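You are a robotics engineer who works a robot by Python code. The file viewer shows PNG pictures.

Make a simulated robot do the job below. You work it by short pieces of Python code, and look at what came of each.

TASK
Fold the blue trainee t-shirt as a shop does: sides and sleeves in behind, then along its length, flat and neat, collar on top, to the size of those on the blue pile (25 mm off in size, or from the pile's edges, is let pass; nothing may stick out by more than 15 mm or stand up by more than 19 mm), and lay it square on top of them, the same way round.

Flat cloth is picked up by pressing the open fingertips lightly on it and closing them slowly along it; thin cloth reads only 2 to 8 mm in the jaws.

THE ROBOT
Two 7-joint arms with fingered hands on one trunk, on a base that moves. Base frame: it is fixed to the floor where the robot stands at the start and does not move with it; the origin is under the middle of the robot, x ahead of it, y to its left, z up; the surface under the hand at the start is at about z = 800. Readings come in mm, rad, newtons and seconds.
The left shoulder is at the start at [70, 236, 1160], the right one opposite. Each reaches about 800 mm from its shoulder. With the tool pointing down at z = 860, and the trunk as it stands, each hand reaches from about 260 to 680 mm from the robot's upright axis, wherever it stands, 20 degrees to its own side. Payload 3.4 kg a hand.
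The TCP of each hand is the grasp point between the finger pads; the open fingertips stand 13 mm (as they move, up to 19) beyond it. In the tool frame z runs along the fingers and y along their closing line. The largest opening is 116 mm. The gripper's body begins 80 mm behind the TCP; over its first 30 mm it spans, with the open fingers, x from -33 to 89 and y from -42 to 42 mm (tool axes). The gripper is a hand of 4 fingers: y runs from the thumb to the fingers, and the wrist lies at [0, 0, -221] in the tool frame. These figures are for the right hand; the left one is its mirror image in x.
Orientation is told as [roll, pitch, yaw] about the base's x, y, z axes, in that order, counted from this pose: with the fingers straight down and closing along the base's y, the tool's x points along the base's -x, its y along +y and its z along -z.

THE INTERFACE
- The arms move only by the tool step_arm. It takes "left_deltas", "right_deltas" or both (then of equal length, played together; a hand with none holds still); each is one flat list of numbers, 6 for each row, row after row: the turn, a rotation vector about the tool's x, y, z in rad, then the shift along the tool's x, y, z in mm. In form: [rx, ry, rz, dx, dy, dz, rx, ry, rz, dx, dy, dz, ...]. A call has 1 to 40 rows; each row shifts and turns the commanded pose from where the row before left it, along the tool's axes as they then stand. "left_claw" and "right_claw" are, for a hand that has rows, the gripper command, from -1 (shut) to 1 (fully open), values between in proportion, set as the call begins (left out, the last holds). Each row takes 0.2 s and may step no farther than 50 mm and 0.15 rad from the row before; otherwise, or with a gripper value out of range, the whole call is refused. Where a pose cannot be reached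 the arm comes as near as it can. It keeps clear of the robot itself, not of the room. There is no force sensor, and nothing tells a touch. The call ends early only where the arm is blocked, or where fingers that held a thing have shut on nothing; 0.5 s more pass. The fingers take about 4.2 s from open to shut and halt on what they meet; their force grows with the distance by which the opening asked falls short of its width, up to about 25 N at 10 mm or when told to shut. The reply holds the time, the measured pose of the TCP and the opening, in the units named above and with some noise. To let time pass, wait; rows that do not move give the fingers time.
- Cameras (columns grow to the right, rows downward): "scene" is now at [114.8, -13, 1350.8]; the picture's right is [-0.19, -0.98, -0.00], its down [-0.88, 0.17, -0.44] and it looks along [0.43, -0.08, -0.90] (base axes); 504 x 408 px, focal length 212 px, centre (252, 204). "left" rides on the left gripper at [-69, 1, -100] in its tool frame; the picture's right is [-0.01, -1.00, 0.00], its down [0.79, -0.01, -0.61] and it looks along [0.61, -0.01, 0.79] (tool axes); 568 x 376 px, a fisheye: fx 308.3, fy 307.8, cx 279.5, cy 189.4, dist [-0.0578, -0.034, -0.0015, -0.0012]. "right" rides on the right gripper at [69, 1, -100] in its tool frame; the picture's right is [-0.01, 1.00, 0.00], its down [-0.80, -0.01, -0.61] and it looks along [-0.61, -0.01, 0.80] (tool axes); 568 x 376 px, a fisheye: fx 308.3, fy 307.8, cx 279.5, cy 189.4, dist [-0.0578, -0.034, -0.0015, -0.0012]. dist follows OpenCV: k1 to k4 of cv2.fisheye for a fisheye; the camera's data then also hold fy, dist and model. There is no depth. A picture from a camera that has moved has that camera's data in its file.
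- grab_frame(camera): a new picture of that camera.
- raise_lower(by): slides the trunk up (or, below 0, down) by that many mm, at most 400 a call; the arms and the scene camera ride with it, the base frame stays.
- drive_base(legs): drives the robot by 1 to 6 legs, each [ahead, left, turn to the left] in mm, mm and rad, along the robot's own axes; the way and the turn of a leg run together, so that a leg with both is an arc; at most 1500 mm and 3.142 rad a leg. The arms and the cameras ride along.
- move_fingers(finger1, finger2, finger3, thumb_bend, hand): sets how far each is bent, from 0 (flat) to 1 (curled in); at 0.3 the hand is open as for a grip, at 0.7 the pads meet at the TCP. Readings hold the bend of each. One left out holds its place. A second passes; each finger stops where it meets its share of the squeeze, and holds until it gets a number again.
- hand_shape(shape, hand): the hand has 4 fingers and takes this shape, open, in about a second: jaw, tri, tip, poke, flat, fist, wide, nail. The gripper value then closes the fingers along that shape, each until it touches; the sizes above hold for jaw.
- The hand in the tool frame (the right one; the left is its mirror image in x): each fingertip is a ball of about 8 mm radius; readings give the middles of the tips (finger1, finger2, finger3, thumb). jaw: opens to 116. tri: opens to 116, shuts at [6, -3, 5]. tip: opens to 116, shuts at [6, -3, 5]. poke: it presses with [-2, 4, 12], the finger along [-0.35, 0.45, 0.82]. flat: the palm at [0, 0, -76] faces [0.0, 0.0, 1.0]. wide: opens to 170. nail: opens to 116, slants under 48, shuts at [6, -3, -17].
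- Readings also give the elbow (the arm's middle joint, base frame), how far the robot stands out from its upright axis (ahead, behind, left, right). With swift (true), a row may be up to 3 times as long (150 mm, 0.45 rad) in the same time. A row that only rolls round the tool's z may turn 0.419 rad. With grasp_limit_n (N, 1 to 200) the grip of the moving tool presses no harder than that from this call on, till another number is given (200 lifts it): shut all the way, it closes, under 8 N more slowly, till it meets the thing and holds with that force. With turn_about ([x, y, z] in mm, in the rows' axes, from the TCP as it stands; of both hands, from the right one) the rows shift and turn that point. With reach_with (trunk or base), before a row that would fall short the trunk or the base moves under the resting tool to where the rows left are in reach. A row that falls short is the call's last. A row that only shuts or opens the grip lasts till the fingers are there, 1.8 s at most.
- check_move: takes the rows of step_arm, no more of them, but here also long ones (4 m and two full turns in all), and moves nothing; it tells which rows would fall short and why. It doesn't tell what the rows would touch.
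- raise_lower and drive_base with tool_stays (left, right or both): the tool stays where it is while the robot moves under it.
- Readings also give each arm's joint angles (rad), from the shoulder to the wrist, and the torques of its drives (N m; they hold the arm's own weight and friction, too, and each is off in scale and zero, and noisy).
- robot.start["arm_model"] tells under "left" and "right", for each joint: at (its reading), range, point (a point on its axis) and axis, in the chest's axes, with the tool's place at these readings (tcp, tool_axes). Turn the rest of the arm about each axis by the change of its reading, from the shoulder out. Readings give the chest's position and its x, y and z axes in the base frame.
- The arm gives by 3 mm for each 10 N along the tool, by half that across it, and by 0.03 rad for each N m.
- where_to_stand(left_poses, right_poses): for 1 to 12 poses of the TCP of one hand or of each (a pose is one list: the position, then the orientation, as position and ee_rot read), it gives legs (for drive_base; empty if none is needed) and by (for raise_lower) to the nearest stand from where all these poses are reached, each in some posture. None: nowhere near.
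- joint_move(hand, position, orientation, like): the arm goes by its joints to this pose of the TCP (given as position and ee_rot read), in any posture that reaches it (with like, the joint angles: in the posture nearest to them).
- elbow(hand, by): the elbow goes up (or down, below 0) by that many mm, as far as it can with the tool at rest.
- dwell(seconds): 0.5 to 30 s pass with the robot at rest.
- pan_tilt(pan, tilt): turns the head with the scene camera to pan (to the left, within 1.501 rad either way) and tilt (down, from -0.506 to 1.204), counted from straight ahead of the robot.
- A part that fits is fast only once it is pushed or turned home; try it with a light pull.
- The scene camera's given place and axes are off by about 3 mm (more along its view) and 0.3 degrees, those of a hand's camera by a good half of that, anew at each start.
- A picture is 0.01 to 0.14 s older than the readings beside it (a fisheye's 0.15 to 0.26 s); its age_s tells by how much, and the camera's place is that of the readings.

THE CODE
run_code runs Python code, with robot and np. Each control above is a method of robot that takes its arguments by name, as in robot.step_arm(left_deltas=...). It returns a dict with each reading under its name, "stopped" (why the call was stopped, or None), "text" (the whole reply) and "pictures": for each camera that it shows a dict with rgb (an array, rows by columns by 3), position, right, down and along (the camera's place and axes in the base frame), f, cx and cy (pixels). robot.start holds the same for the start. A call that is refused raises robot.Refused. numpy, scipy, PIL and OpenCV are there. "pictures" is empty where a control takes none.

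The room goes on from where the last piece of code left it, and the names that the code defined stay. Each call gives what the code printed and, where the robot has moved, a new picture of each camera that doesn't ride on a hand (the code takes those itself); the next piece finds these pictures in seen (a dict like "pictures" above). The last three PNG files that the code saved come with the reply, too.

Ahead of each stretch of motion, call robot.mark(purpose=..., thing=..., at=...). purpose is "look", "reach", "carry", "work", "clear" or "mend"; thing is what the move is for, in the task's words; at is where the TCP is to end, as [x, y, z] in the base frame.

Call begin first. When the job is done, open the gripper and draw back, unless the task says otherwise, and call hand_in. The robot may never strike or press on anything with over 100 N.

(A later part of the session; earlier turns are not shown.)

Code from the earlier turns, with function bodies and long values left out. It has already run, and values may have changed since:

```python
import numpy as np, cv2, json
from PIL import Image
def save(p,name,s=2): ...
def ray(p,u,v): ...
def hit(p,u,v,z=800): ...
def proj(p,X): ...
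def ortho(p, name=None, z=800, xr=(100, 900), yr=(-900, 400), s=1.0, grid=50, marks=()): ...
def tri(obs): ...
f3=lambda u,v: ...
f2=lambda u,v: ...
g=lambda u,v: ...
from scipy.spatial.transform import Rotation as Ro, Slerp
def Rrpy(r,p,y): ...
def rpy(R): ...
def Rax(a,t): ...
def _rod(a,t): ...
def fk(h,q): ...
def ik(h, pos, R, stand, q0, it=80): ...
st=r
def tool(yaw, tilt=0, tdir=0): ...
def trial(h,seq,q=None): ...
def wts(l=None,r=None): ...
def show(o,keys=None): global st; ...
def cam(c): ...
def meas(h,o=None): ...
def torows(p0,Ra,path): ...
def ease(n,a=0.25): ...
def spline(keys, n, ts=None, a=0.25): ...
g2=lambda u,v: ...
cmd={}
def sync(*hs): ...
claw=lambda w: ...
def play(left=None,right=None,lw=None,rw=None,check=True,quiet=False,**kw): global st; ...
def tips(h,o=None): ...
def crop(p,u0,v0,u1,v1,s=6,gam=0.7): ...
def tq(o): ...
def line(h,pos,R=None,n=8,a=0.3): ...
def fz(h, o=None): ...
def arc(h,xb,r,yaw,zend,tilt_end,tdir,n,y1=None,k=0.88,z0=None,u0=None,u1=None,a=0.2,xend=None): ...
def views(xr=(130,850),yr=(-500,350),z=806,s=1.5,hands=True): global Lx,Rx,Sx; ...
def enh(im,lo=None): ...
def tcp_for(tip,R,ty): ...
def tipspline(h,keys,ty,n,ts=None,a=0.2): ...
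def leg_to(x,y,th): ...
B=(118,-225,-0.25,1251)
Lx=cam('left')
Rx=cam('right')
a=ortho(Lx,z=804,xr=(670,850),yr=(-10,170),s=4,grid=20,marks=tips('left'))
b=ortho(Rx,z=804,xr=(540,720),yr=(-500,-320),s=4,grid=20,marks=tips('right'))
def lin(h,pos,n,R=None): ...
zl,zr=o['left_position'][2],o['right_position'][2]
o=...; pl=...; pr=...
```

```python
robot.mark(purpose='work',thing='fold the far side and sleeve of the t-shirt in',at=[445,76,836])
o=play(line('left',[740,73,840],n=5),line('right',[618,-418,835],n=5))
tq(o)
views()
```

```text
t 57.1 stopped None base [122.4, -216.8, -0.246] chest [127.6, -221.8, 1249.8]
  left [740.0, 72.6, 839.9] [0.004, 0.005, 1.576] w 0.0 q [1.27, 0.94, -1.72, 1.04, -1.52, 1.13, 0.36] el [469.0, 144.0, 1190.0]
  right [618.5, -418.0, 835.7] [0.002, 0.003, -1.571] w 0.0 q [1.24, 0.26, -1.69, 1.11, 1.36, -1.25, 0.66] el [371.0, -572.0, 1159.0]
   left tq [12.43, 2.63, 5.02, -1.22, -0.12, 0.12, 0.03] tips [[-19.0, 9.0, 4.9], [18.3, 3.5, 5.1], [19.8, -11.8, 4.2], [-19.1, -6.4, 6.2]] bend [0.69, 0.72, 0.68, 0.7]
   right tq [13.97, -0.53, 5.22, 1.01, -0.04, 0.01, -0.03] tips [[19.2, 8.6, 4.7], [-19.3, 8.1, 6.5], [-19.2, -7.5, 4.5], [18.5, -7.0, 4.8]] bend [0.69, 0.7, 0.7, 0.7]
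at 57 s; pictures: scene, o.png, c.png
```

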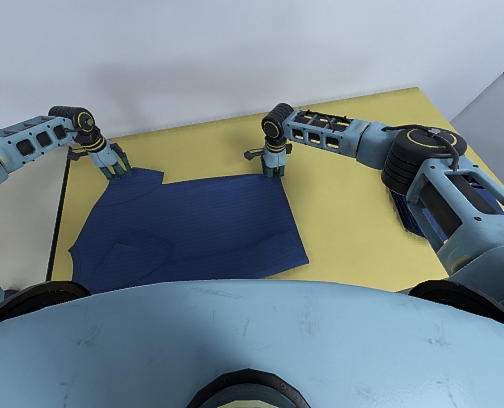

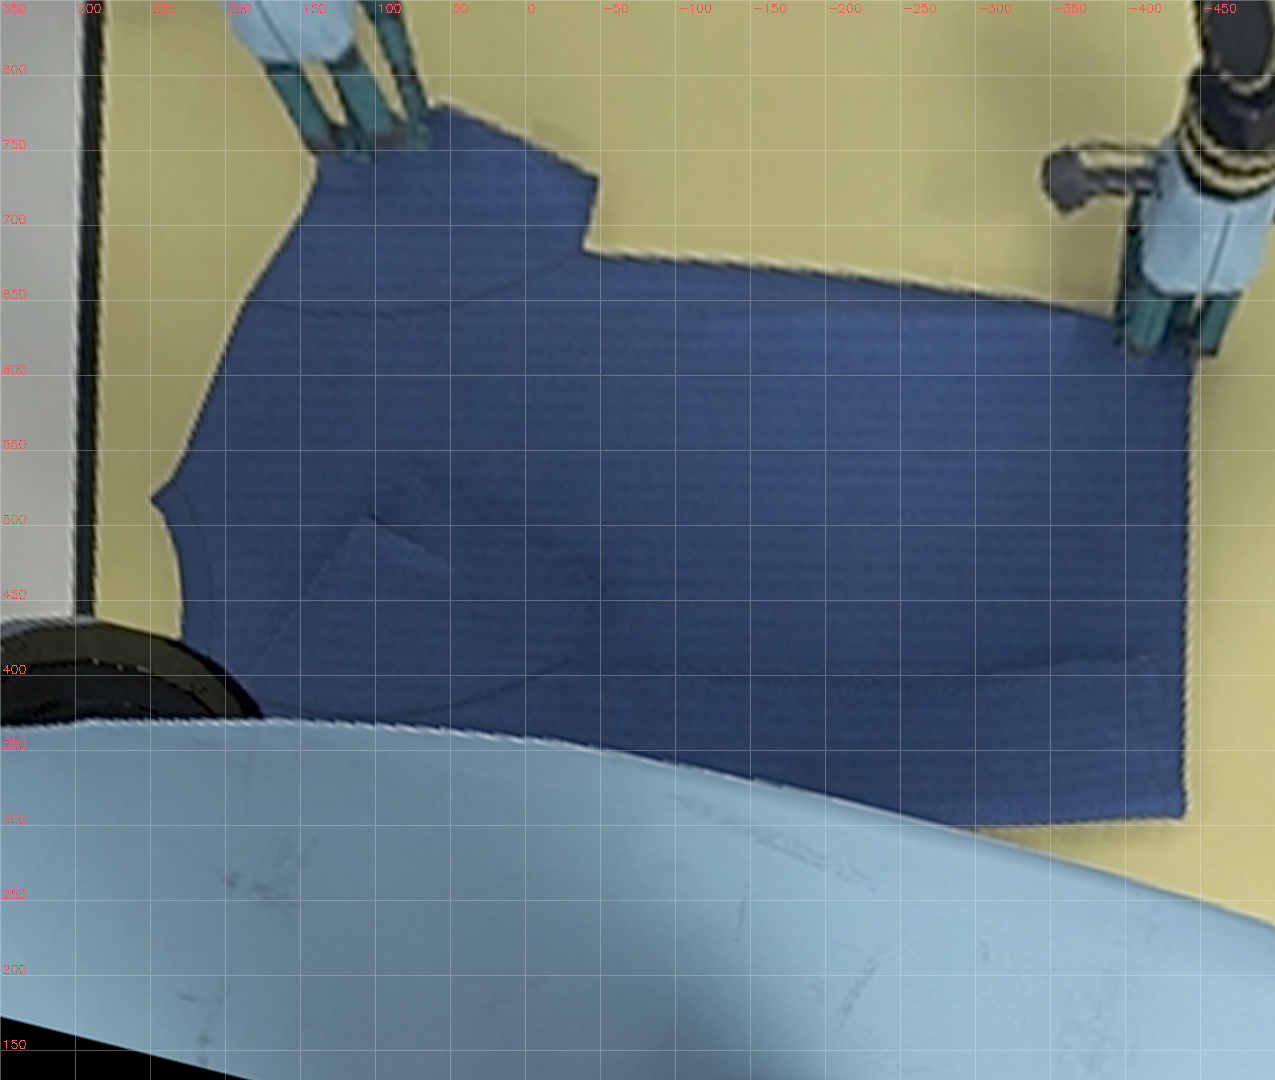

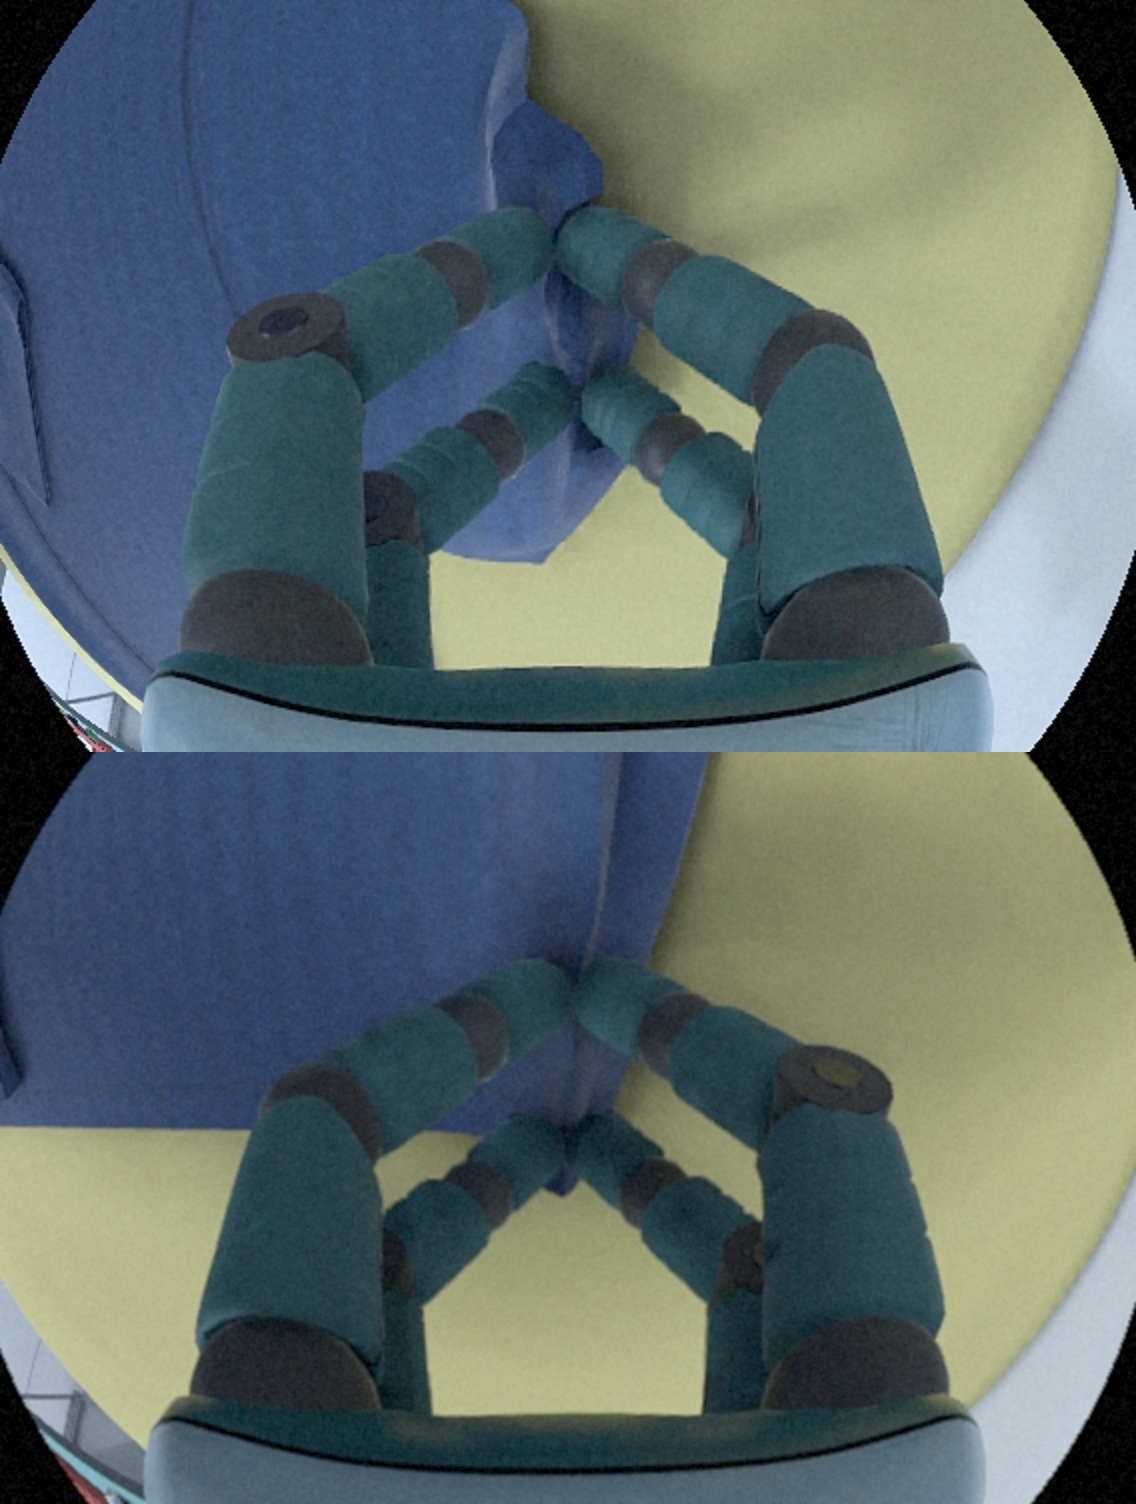

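```python
pl=arc('left',600,160,90,838,4,0,24,y1=80,z0=955,xend=441)
pr=arc('right',583,48,-90,838,30,0,24,y1=-416,z0=866,xend=535)
o=play(pl,pr)
views()
```

```text
t 62.2 stopped None base [122.4, -216.8, -0.246] chest [125.5, -221.8, 1249.9]
  left [440.6, 79.0, 839.3] [-0.066, 0.0, 1.576] w 0.0 q [1.2, 1.81, -2.06, 2.37, -2.26, 0.91, 1.04] el [275.0, 263.0, 1252.0]
  right [534.8, -416.3, 838.8] [0.524, 0.0, -1.571] w 0.0 q [1.15, 0.69, -1.86, 1.98, 0.47, -1.08, 1.42] el [294.0, -667.0, 1149.0]
at 62 s; pictures: scene, o.png, c.png
```

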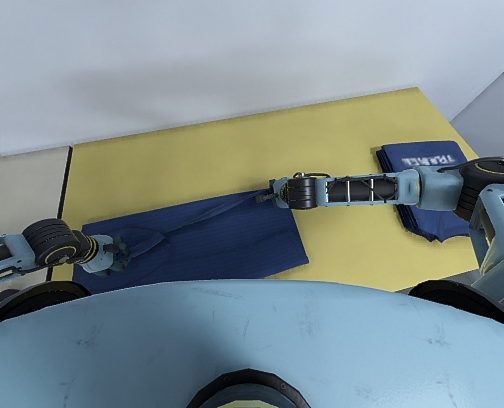

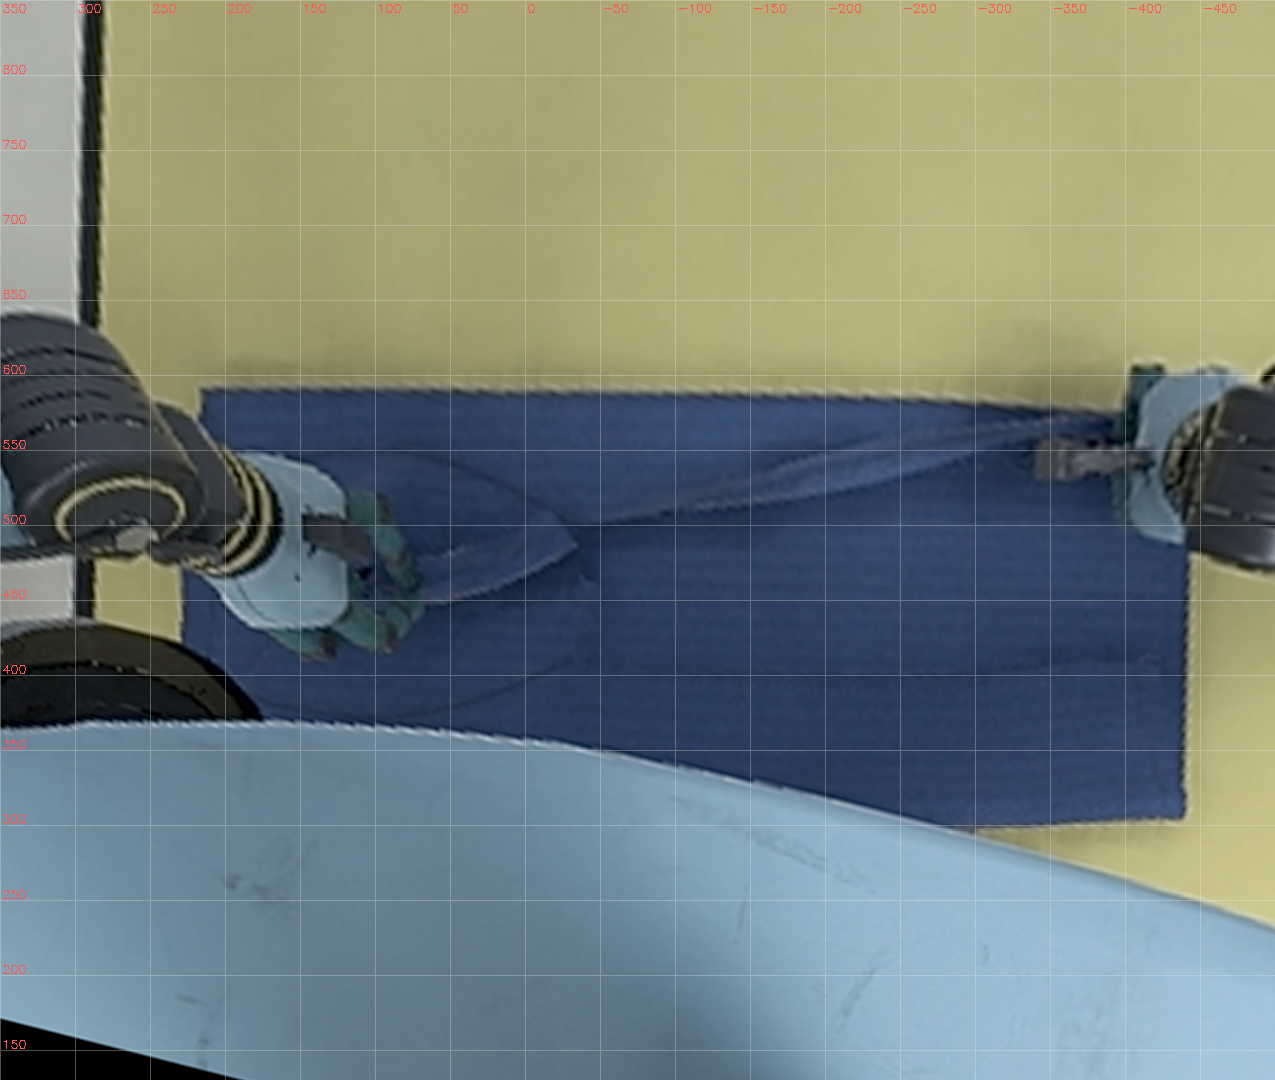

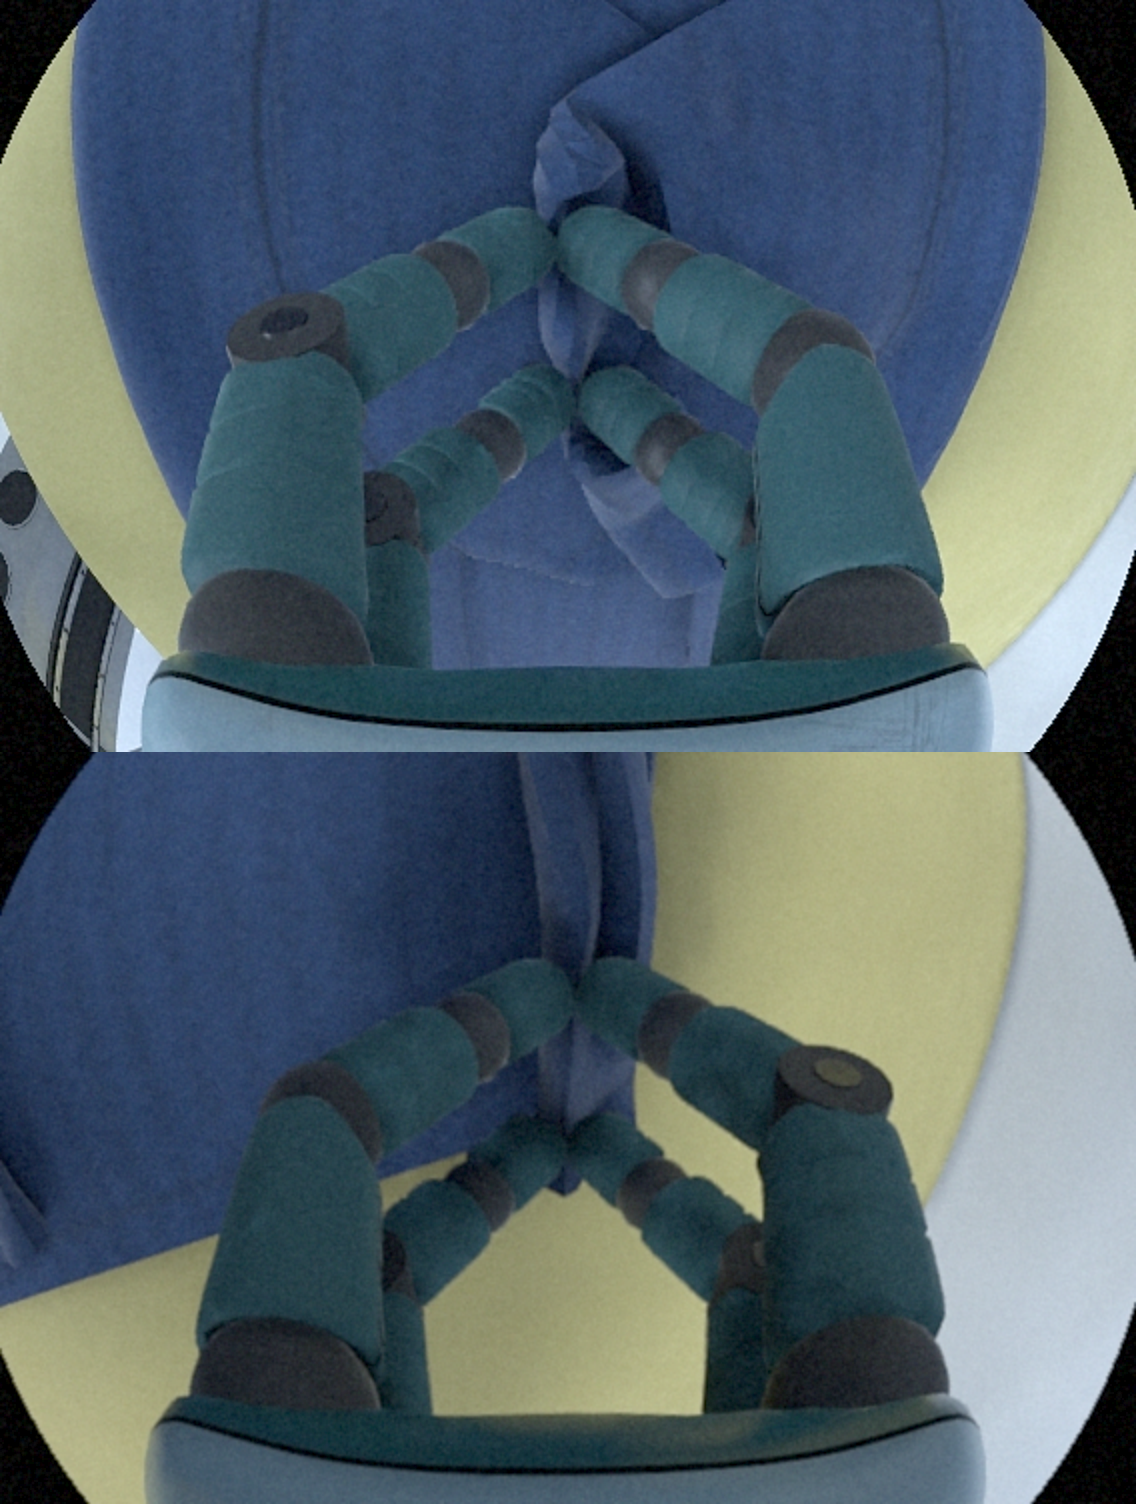

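```python
robot.mark(purpose='clear',thing='far side of the t-shirt',at=[436,79,838])
o=play(line('left',[436,79,837],tool(90,0,0),n=5),line('right',[527,-416,839],tool(-90,24,0),n=5),lw=34,rw=32)
views()
a=ortho(Lx,z=817,xr=(370,610),yr=(-60,180),s=3.2,grid=20,marks=tips('left'))
b=ortho(Rx,z=815,xr=(400,640),yr=(-490,-250),s=3.2,grid=20,marks=tips('right'))
Image.fromarray((255*(np.hstack([a,b])/255.)**0.6).astype(np.uint8)).save('h.png')
print(np.round(tips('left')),np.round(tips('right')))
```

```text
t 63.8 stopped None base [122.4, -216.8, -0.246] chest [125.5, -221.8, 1249.9]
  left [435.6, 77.8, 838.6] [0.0, -0.003, 1.576] w 35.2 q [1.2, 1.78, -2.04, 2.34, -2.17, 0.96, 1.0] el [283.0, 262.0, 1250.0]
  right [526.9, -416.4, 839.2] [0.426, 0.004, -1.569] w 33.4 q [1.18, 0.68, -1.84, 1.96, 0.62, -1.09, 1.34] el [299.0, -666.0, 1155.0]
[[411.  97. 834.]
 [411.  59. 834.]
 [460.  58. 834.]
 [460.  97. 835.]] [[ 551. -397.  845.]
 [ 550. -436.  846.]
 [ 506. -435.  826.]
 [ 507. -398.  825.]]
at 64 s; pictures: scene, o.png, c.png, h.png
```

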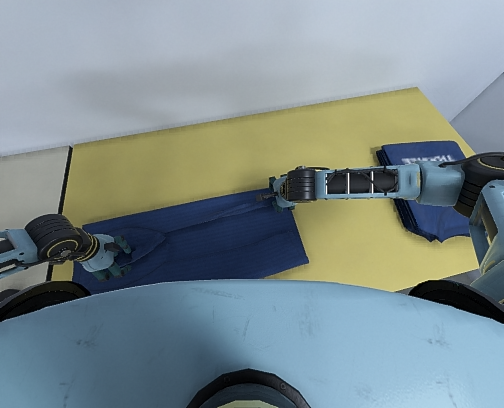

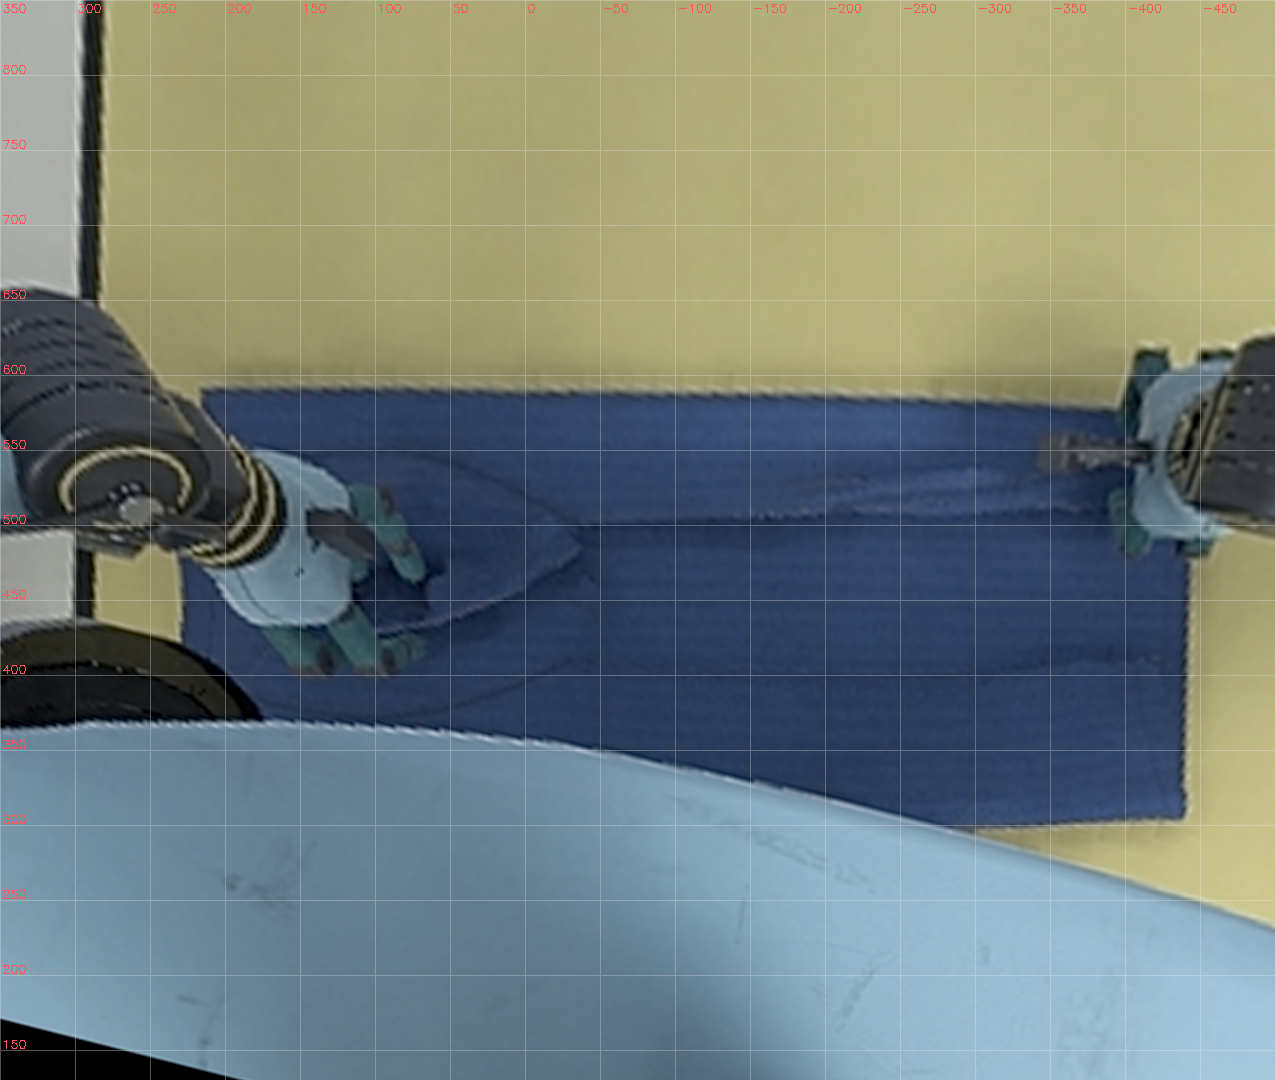

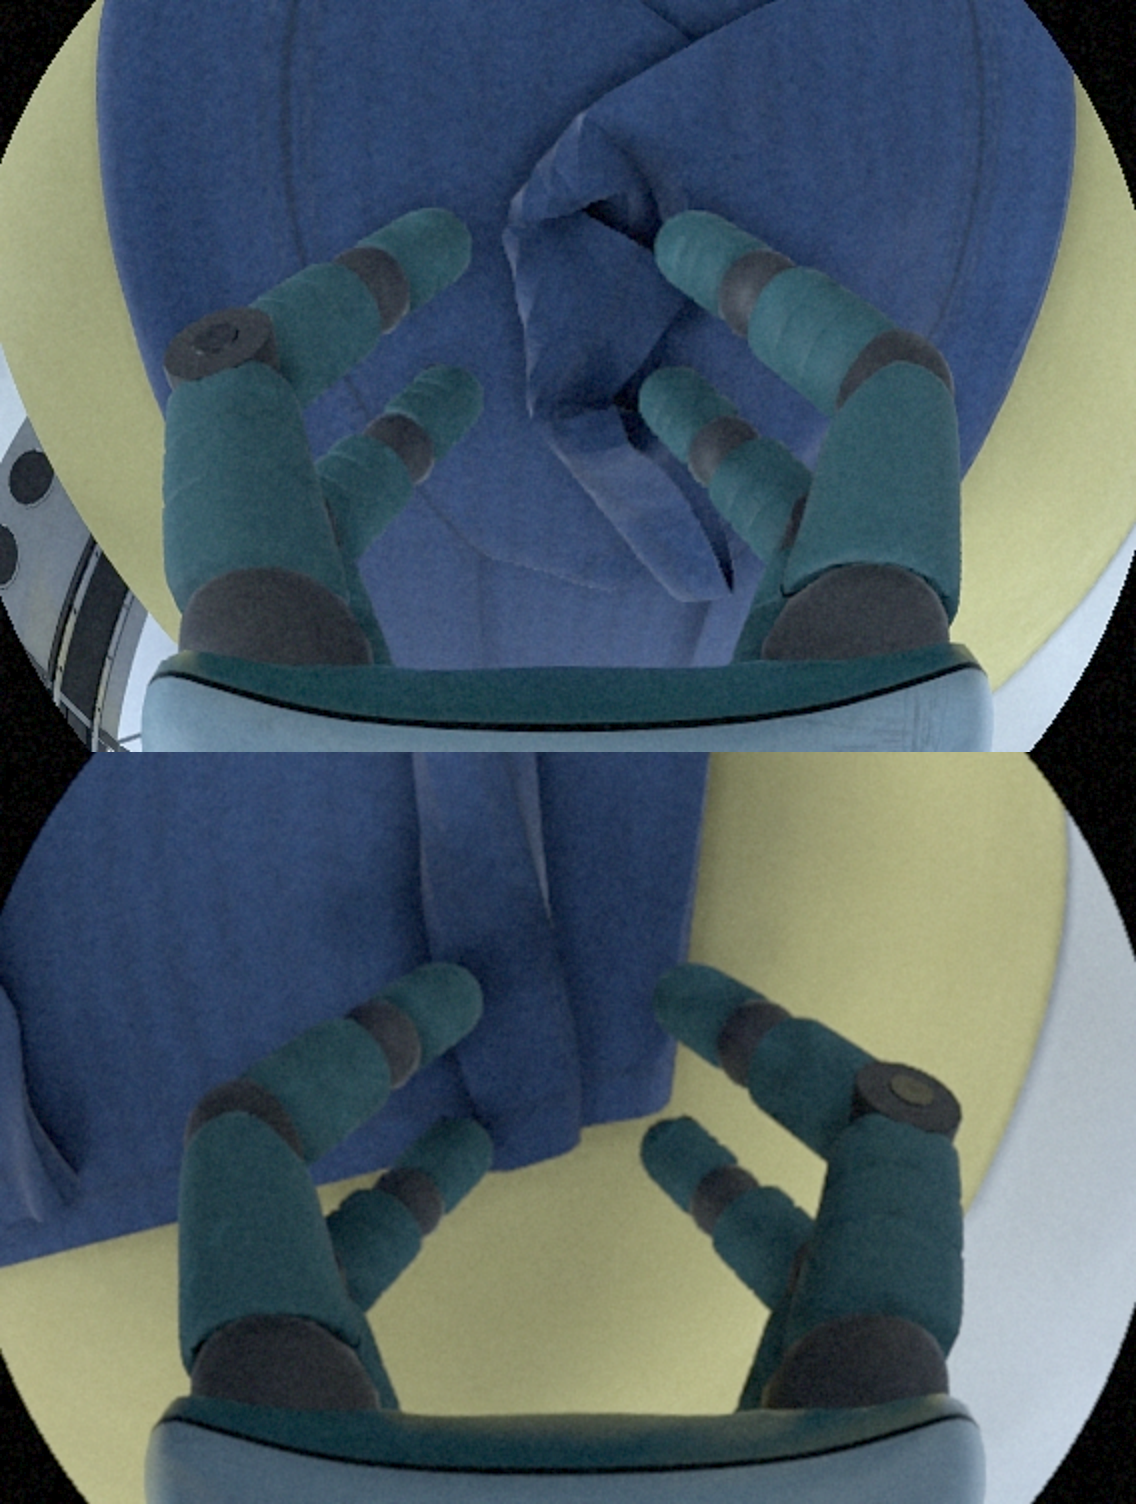

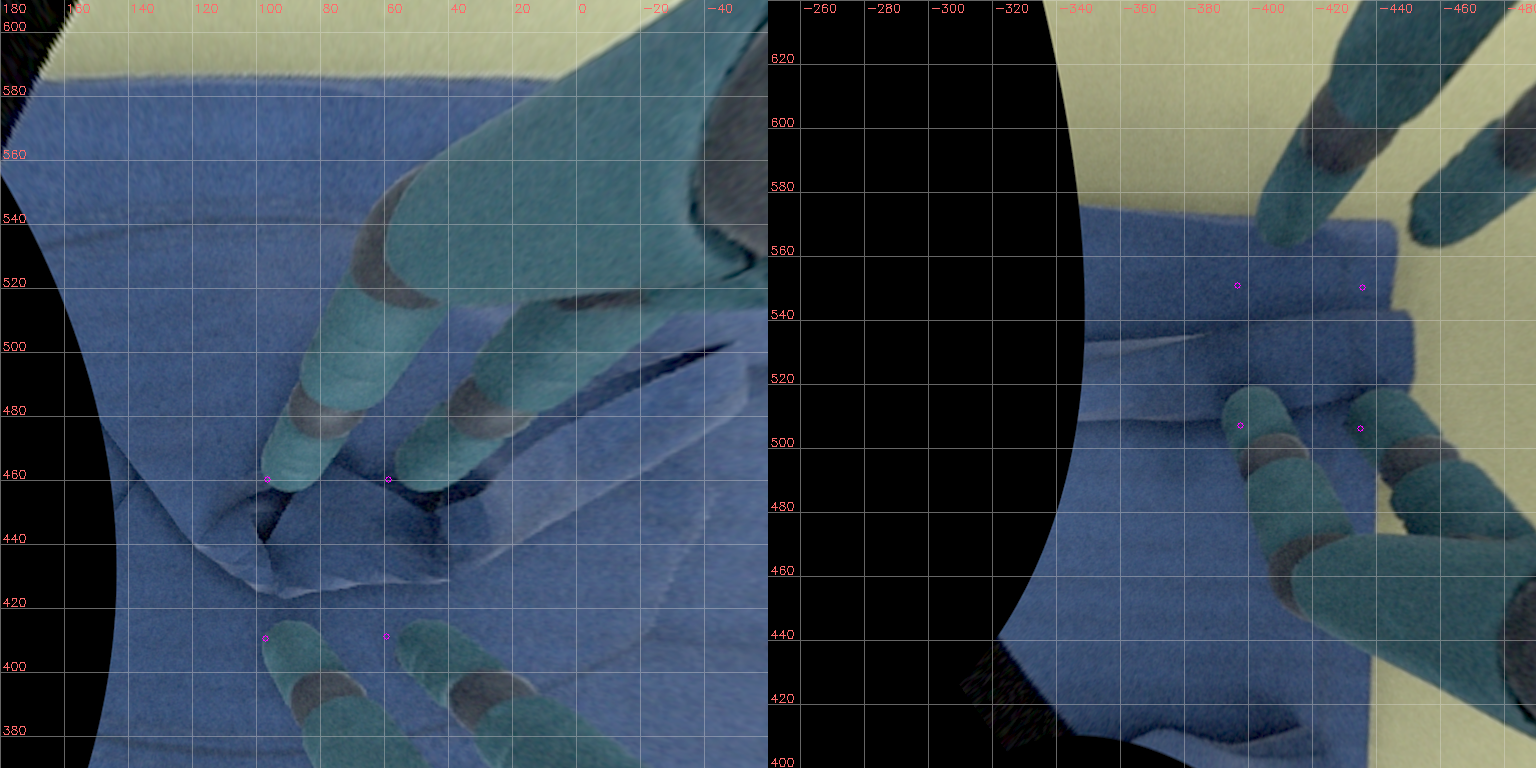

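```python
robot.mark(purpose='work',thing='brush the curled far sleeve tip and hem corner flat',at=[335,76,838])
ts=np.array([0,0.27,0.55,1.0])
pl=tipspline('left',[([470,76,826],tool(90,6,180)),([430,76,824.5],tool(90,14,180)),([358,78,824],tool(90,24,180))],-25,18,ts=ts)
pr=tipspline('right',[([549,-416,825],tool(-90,0,180)),([516,-415,821.5],tool(-90,7,180)),([460,-414,820.5],tool(-90,12,180))],25,18,ts=ts)
o=play(pl,pr)
views()
```

```text
t 68.0 stopped None base [122.4, -216.8, -0.246] chest [125.6, -221.8, 1249.3]
  left [337.1, 76.6, 840.2] [0.422, 0.0, 1.576] w 35.2 q [1.11, 1.74, -2.02, 2.31, -1.83, 1.14, 0.84] el [294.0, 261.0, 1247.0]
  right [436.1, -415.0, 830.7] [-0.204, -0.002, -1.571] w 33.4 q [1.22, 0.59, -1.82, 1.8, 1.35, -1.33, 1.02] el [320.0, -650.0, 1161.0]
at 68 s; pictures: scene, o.png, c.png
```

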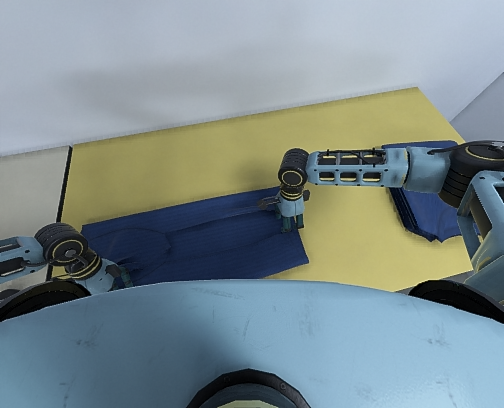

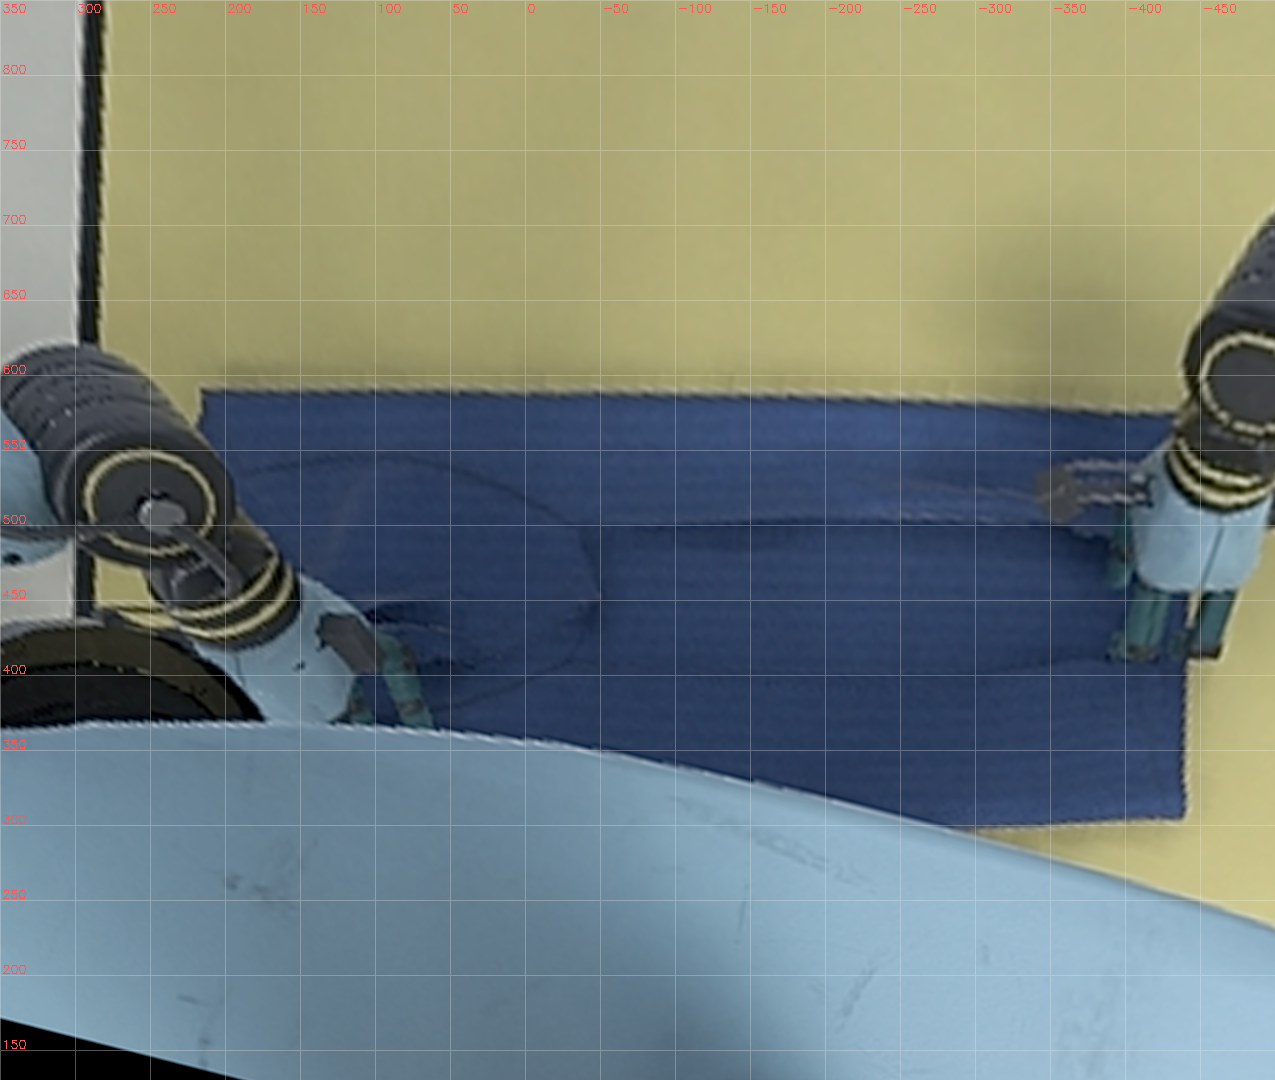

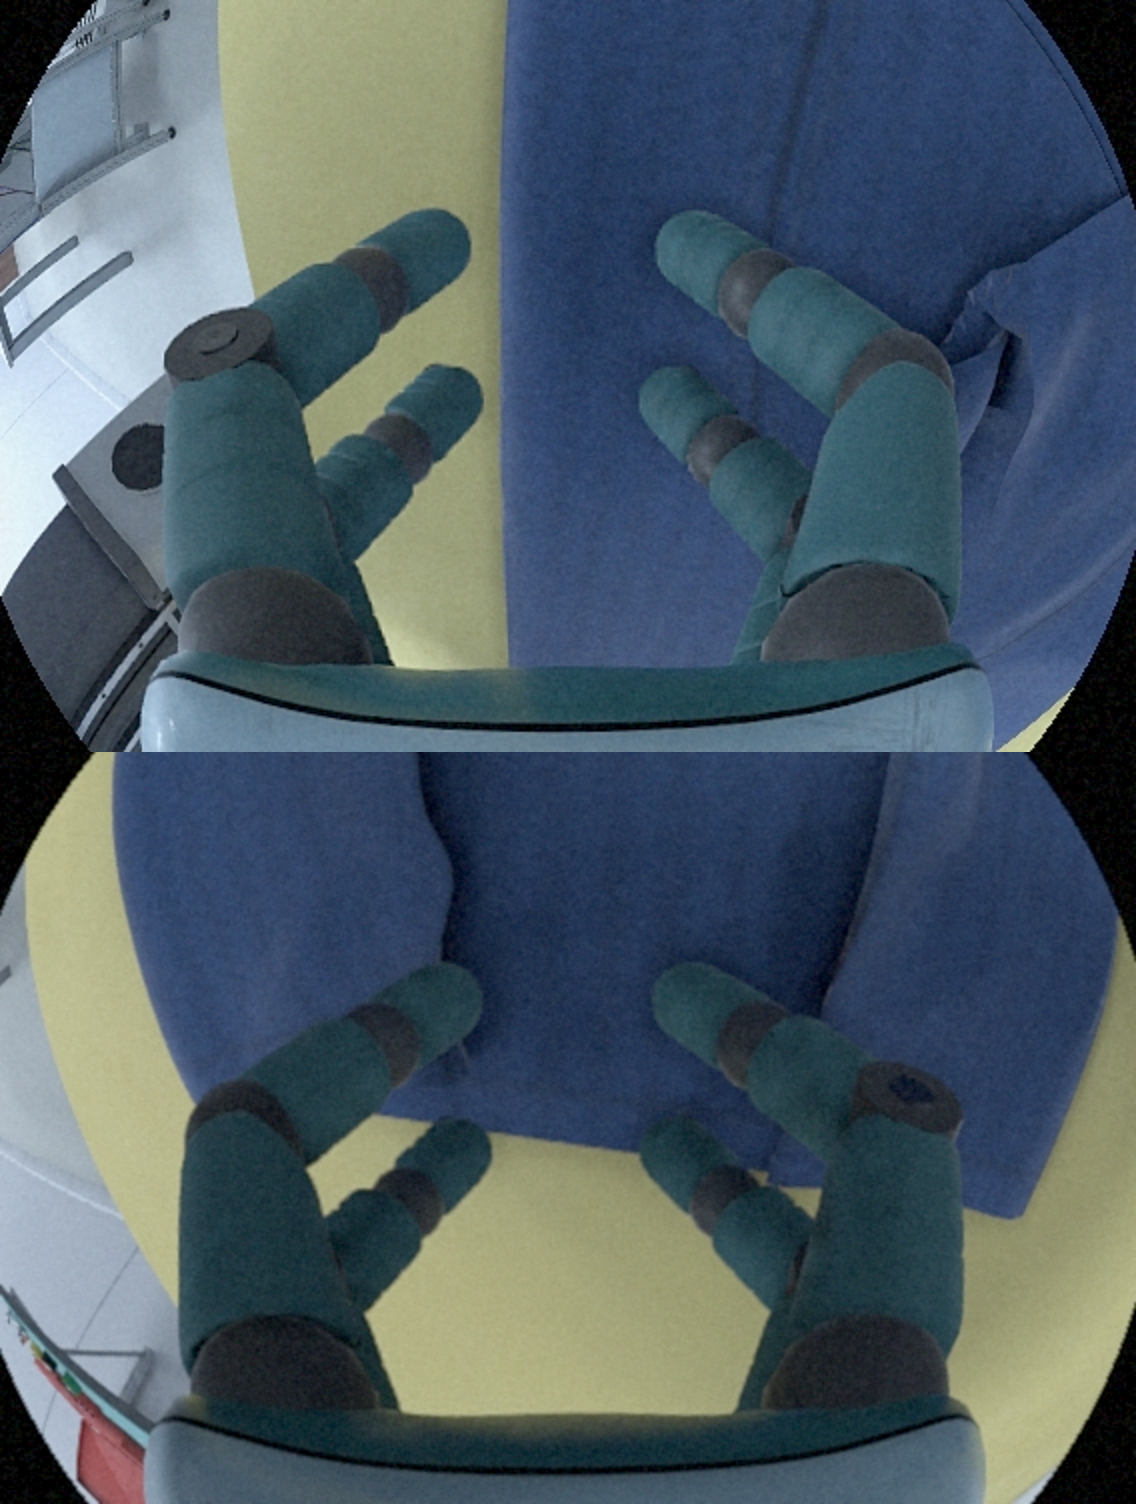

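```python
robot.mark(purpose='clear',thing='far side of the t-shirt',at=[425,60,900])
pl=spline([cmd['left'],([345,74,868],tool(90,24,180)),([425,60,900],tool(90,8,180))],9)
pr=spline([cmd['right'],([436,-414,860],tool(-90,10,180)),([470,-380,905],tool(-90,0,0))],9)
o=play(pl,pr)
views()
a=ortho(Lx,z=816,xr=(290,600),yr=(-100,180),s=2.7,grid=20)
b=ortho(Rx,z=812,xr=(290,600),yr=(-480,-200),s=2.7,grid=20)
Image.fromarray((255*(np.hstack([a,b])/255.)**0.6).astype(np.uint8)).save('h.png')
```

```text
t 70.2 stopped None base [122.4, -216.8, -0.246] chest [125.8, -221.7, 1250.2]
  left [425.3, 58.9, 901.6] [0.145, 0.002, 1.574] w 35.2 q [1.29, 1.83, -1.87, 2.44, -1.86, 1.24, 0.9] el [272.0, 263.0, 1254.0]
  right [469.3, -380.5, 905.0] [0.0, 0.002, -1.571] w 33.4 q [1.33, 0.58, -1.72, 1.98, 1.27, -1.4, 1.19] el [332.0, -648.0, 1188.0]
at 70 s; pictures: scene, o.png, c.png, h.png
```

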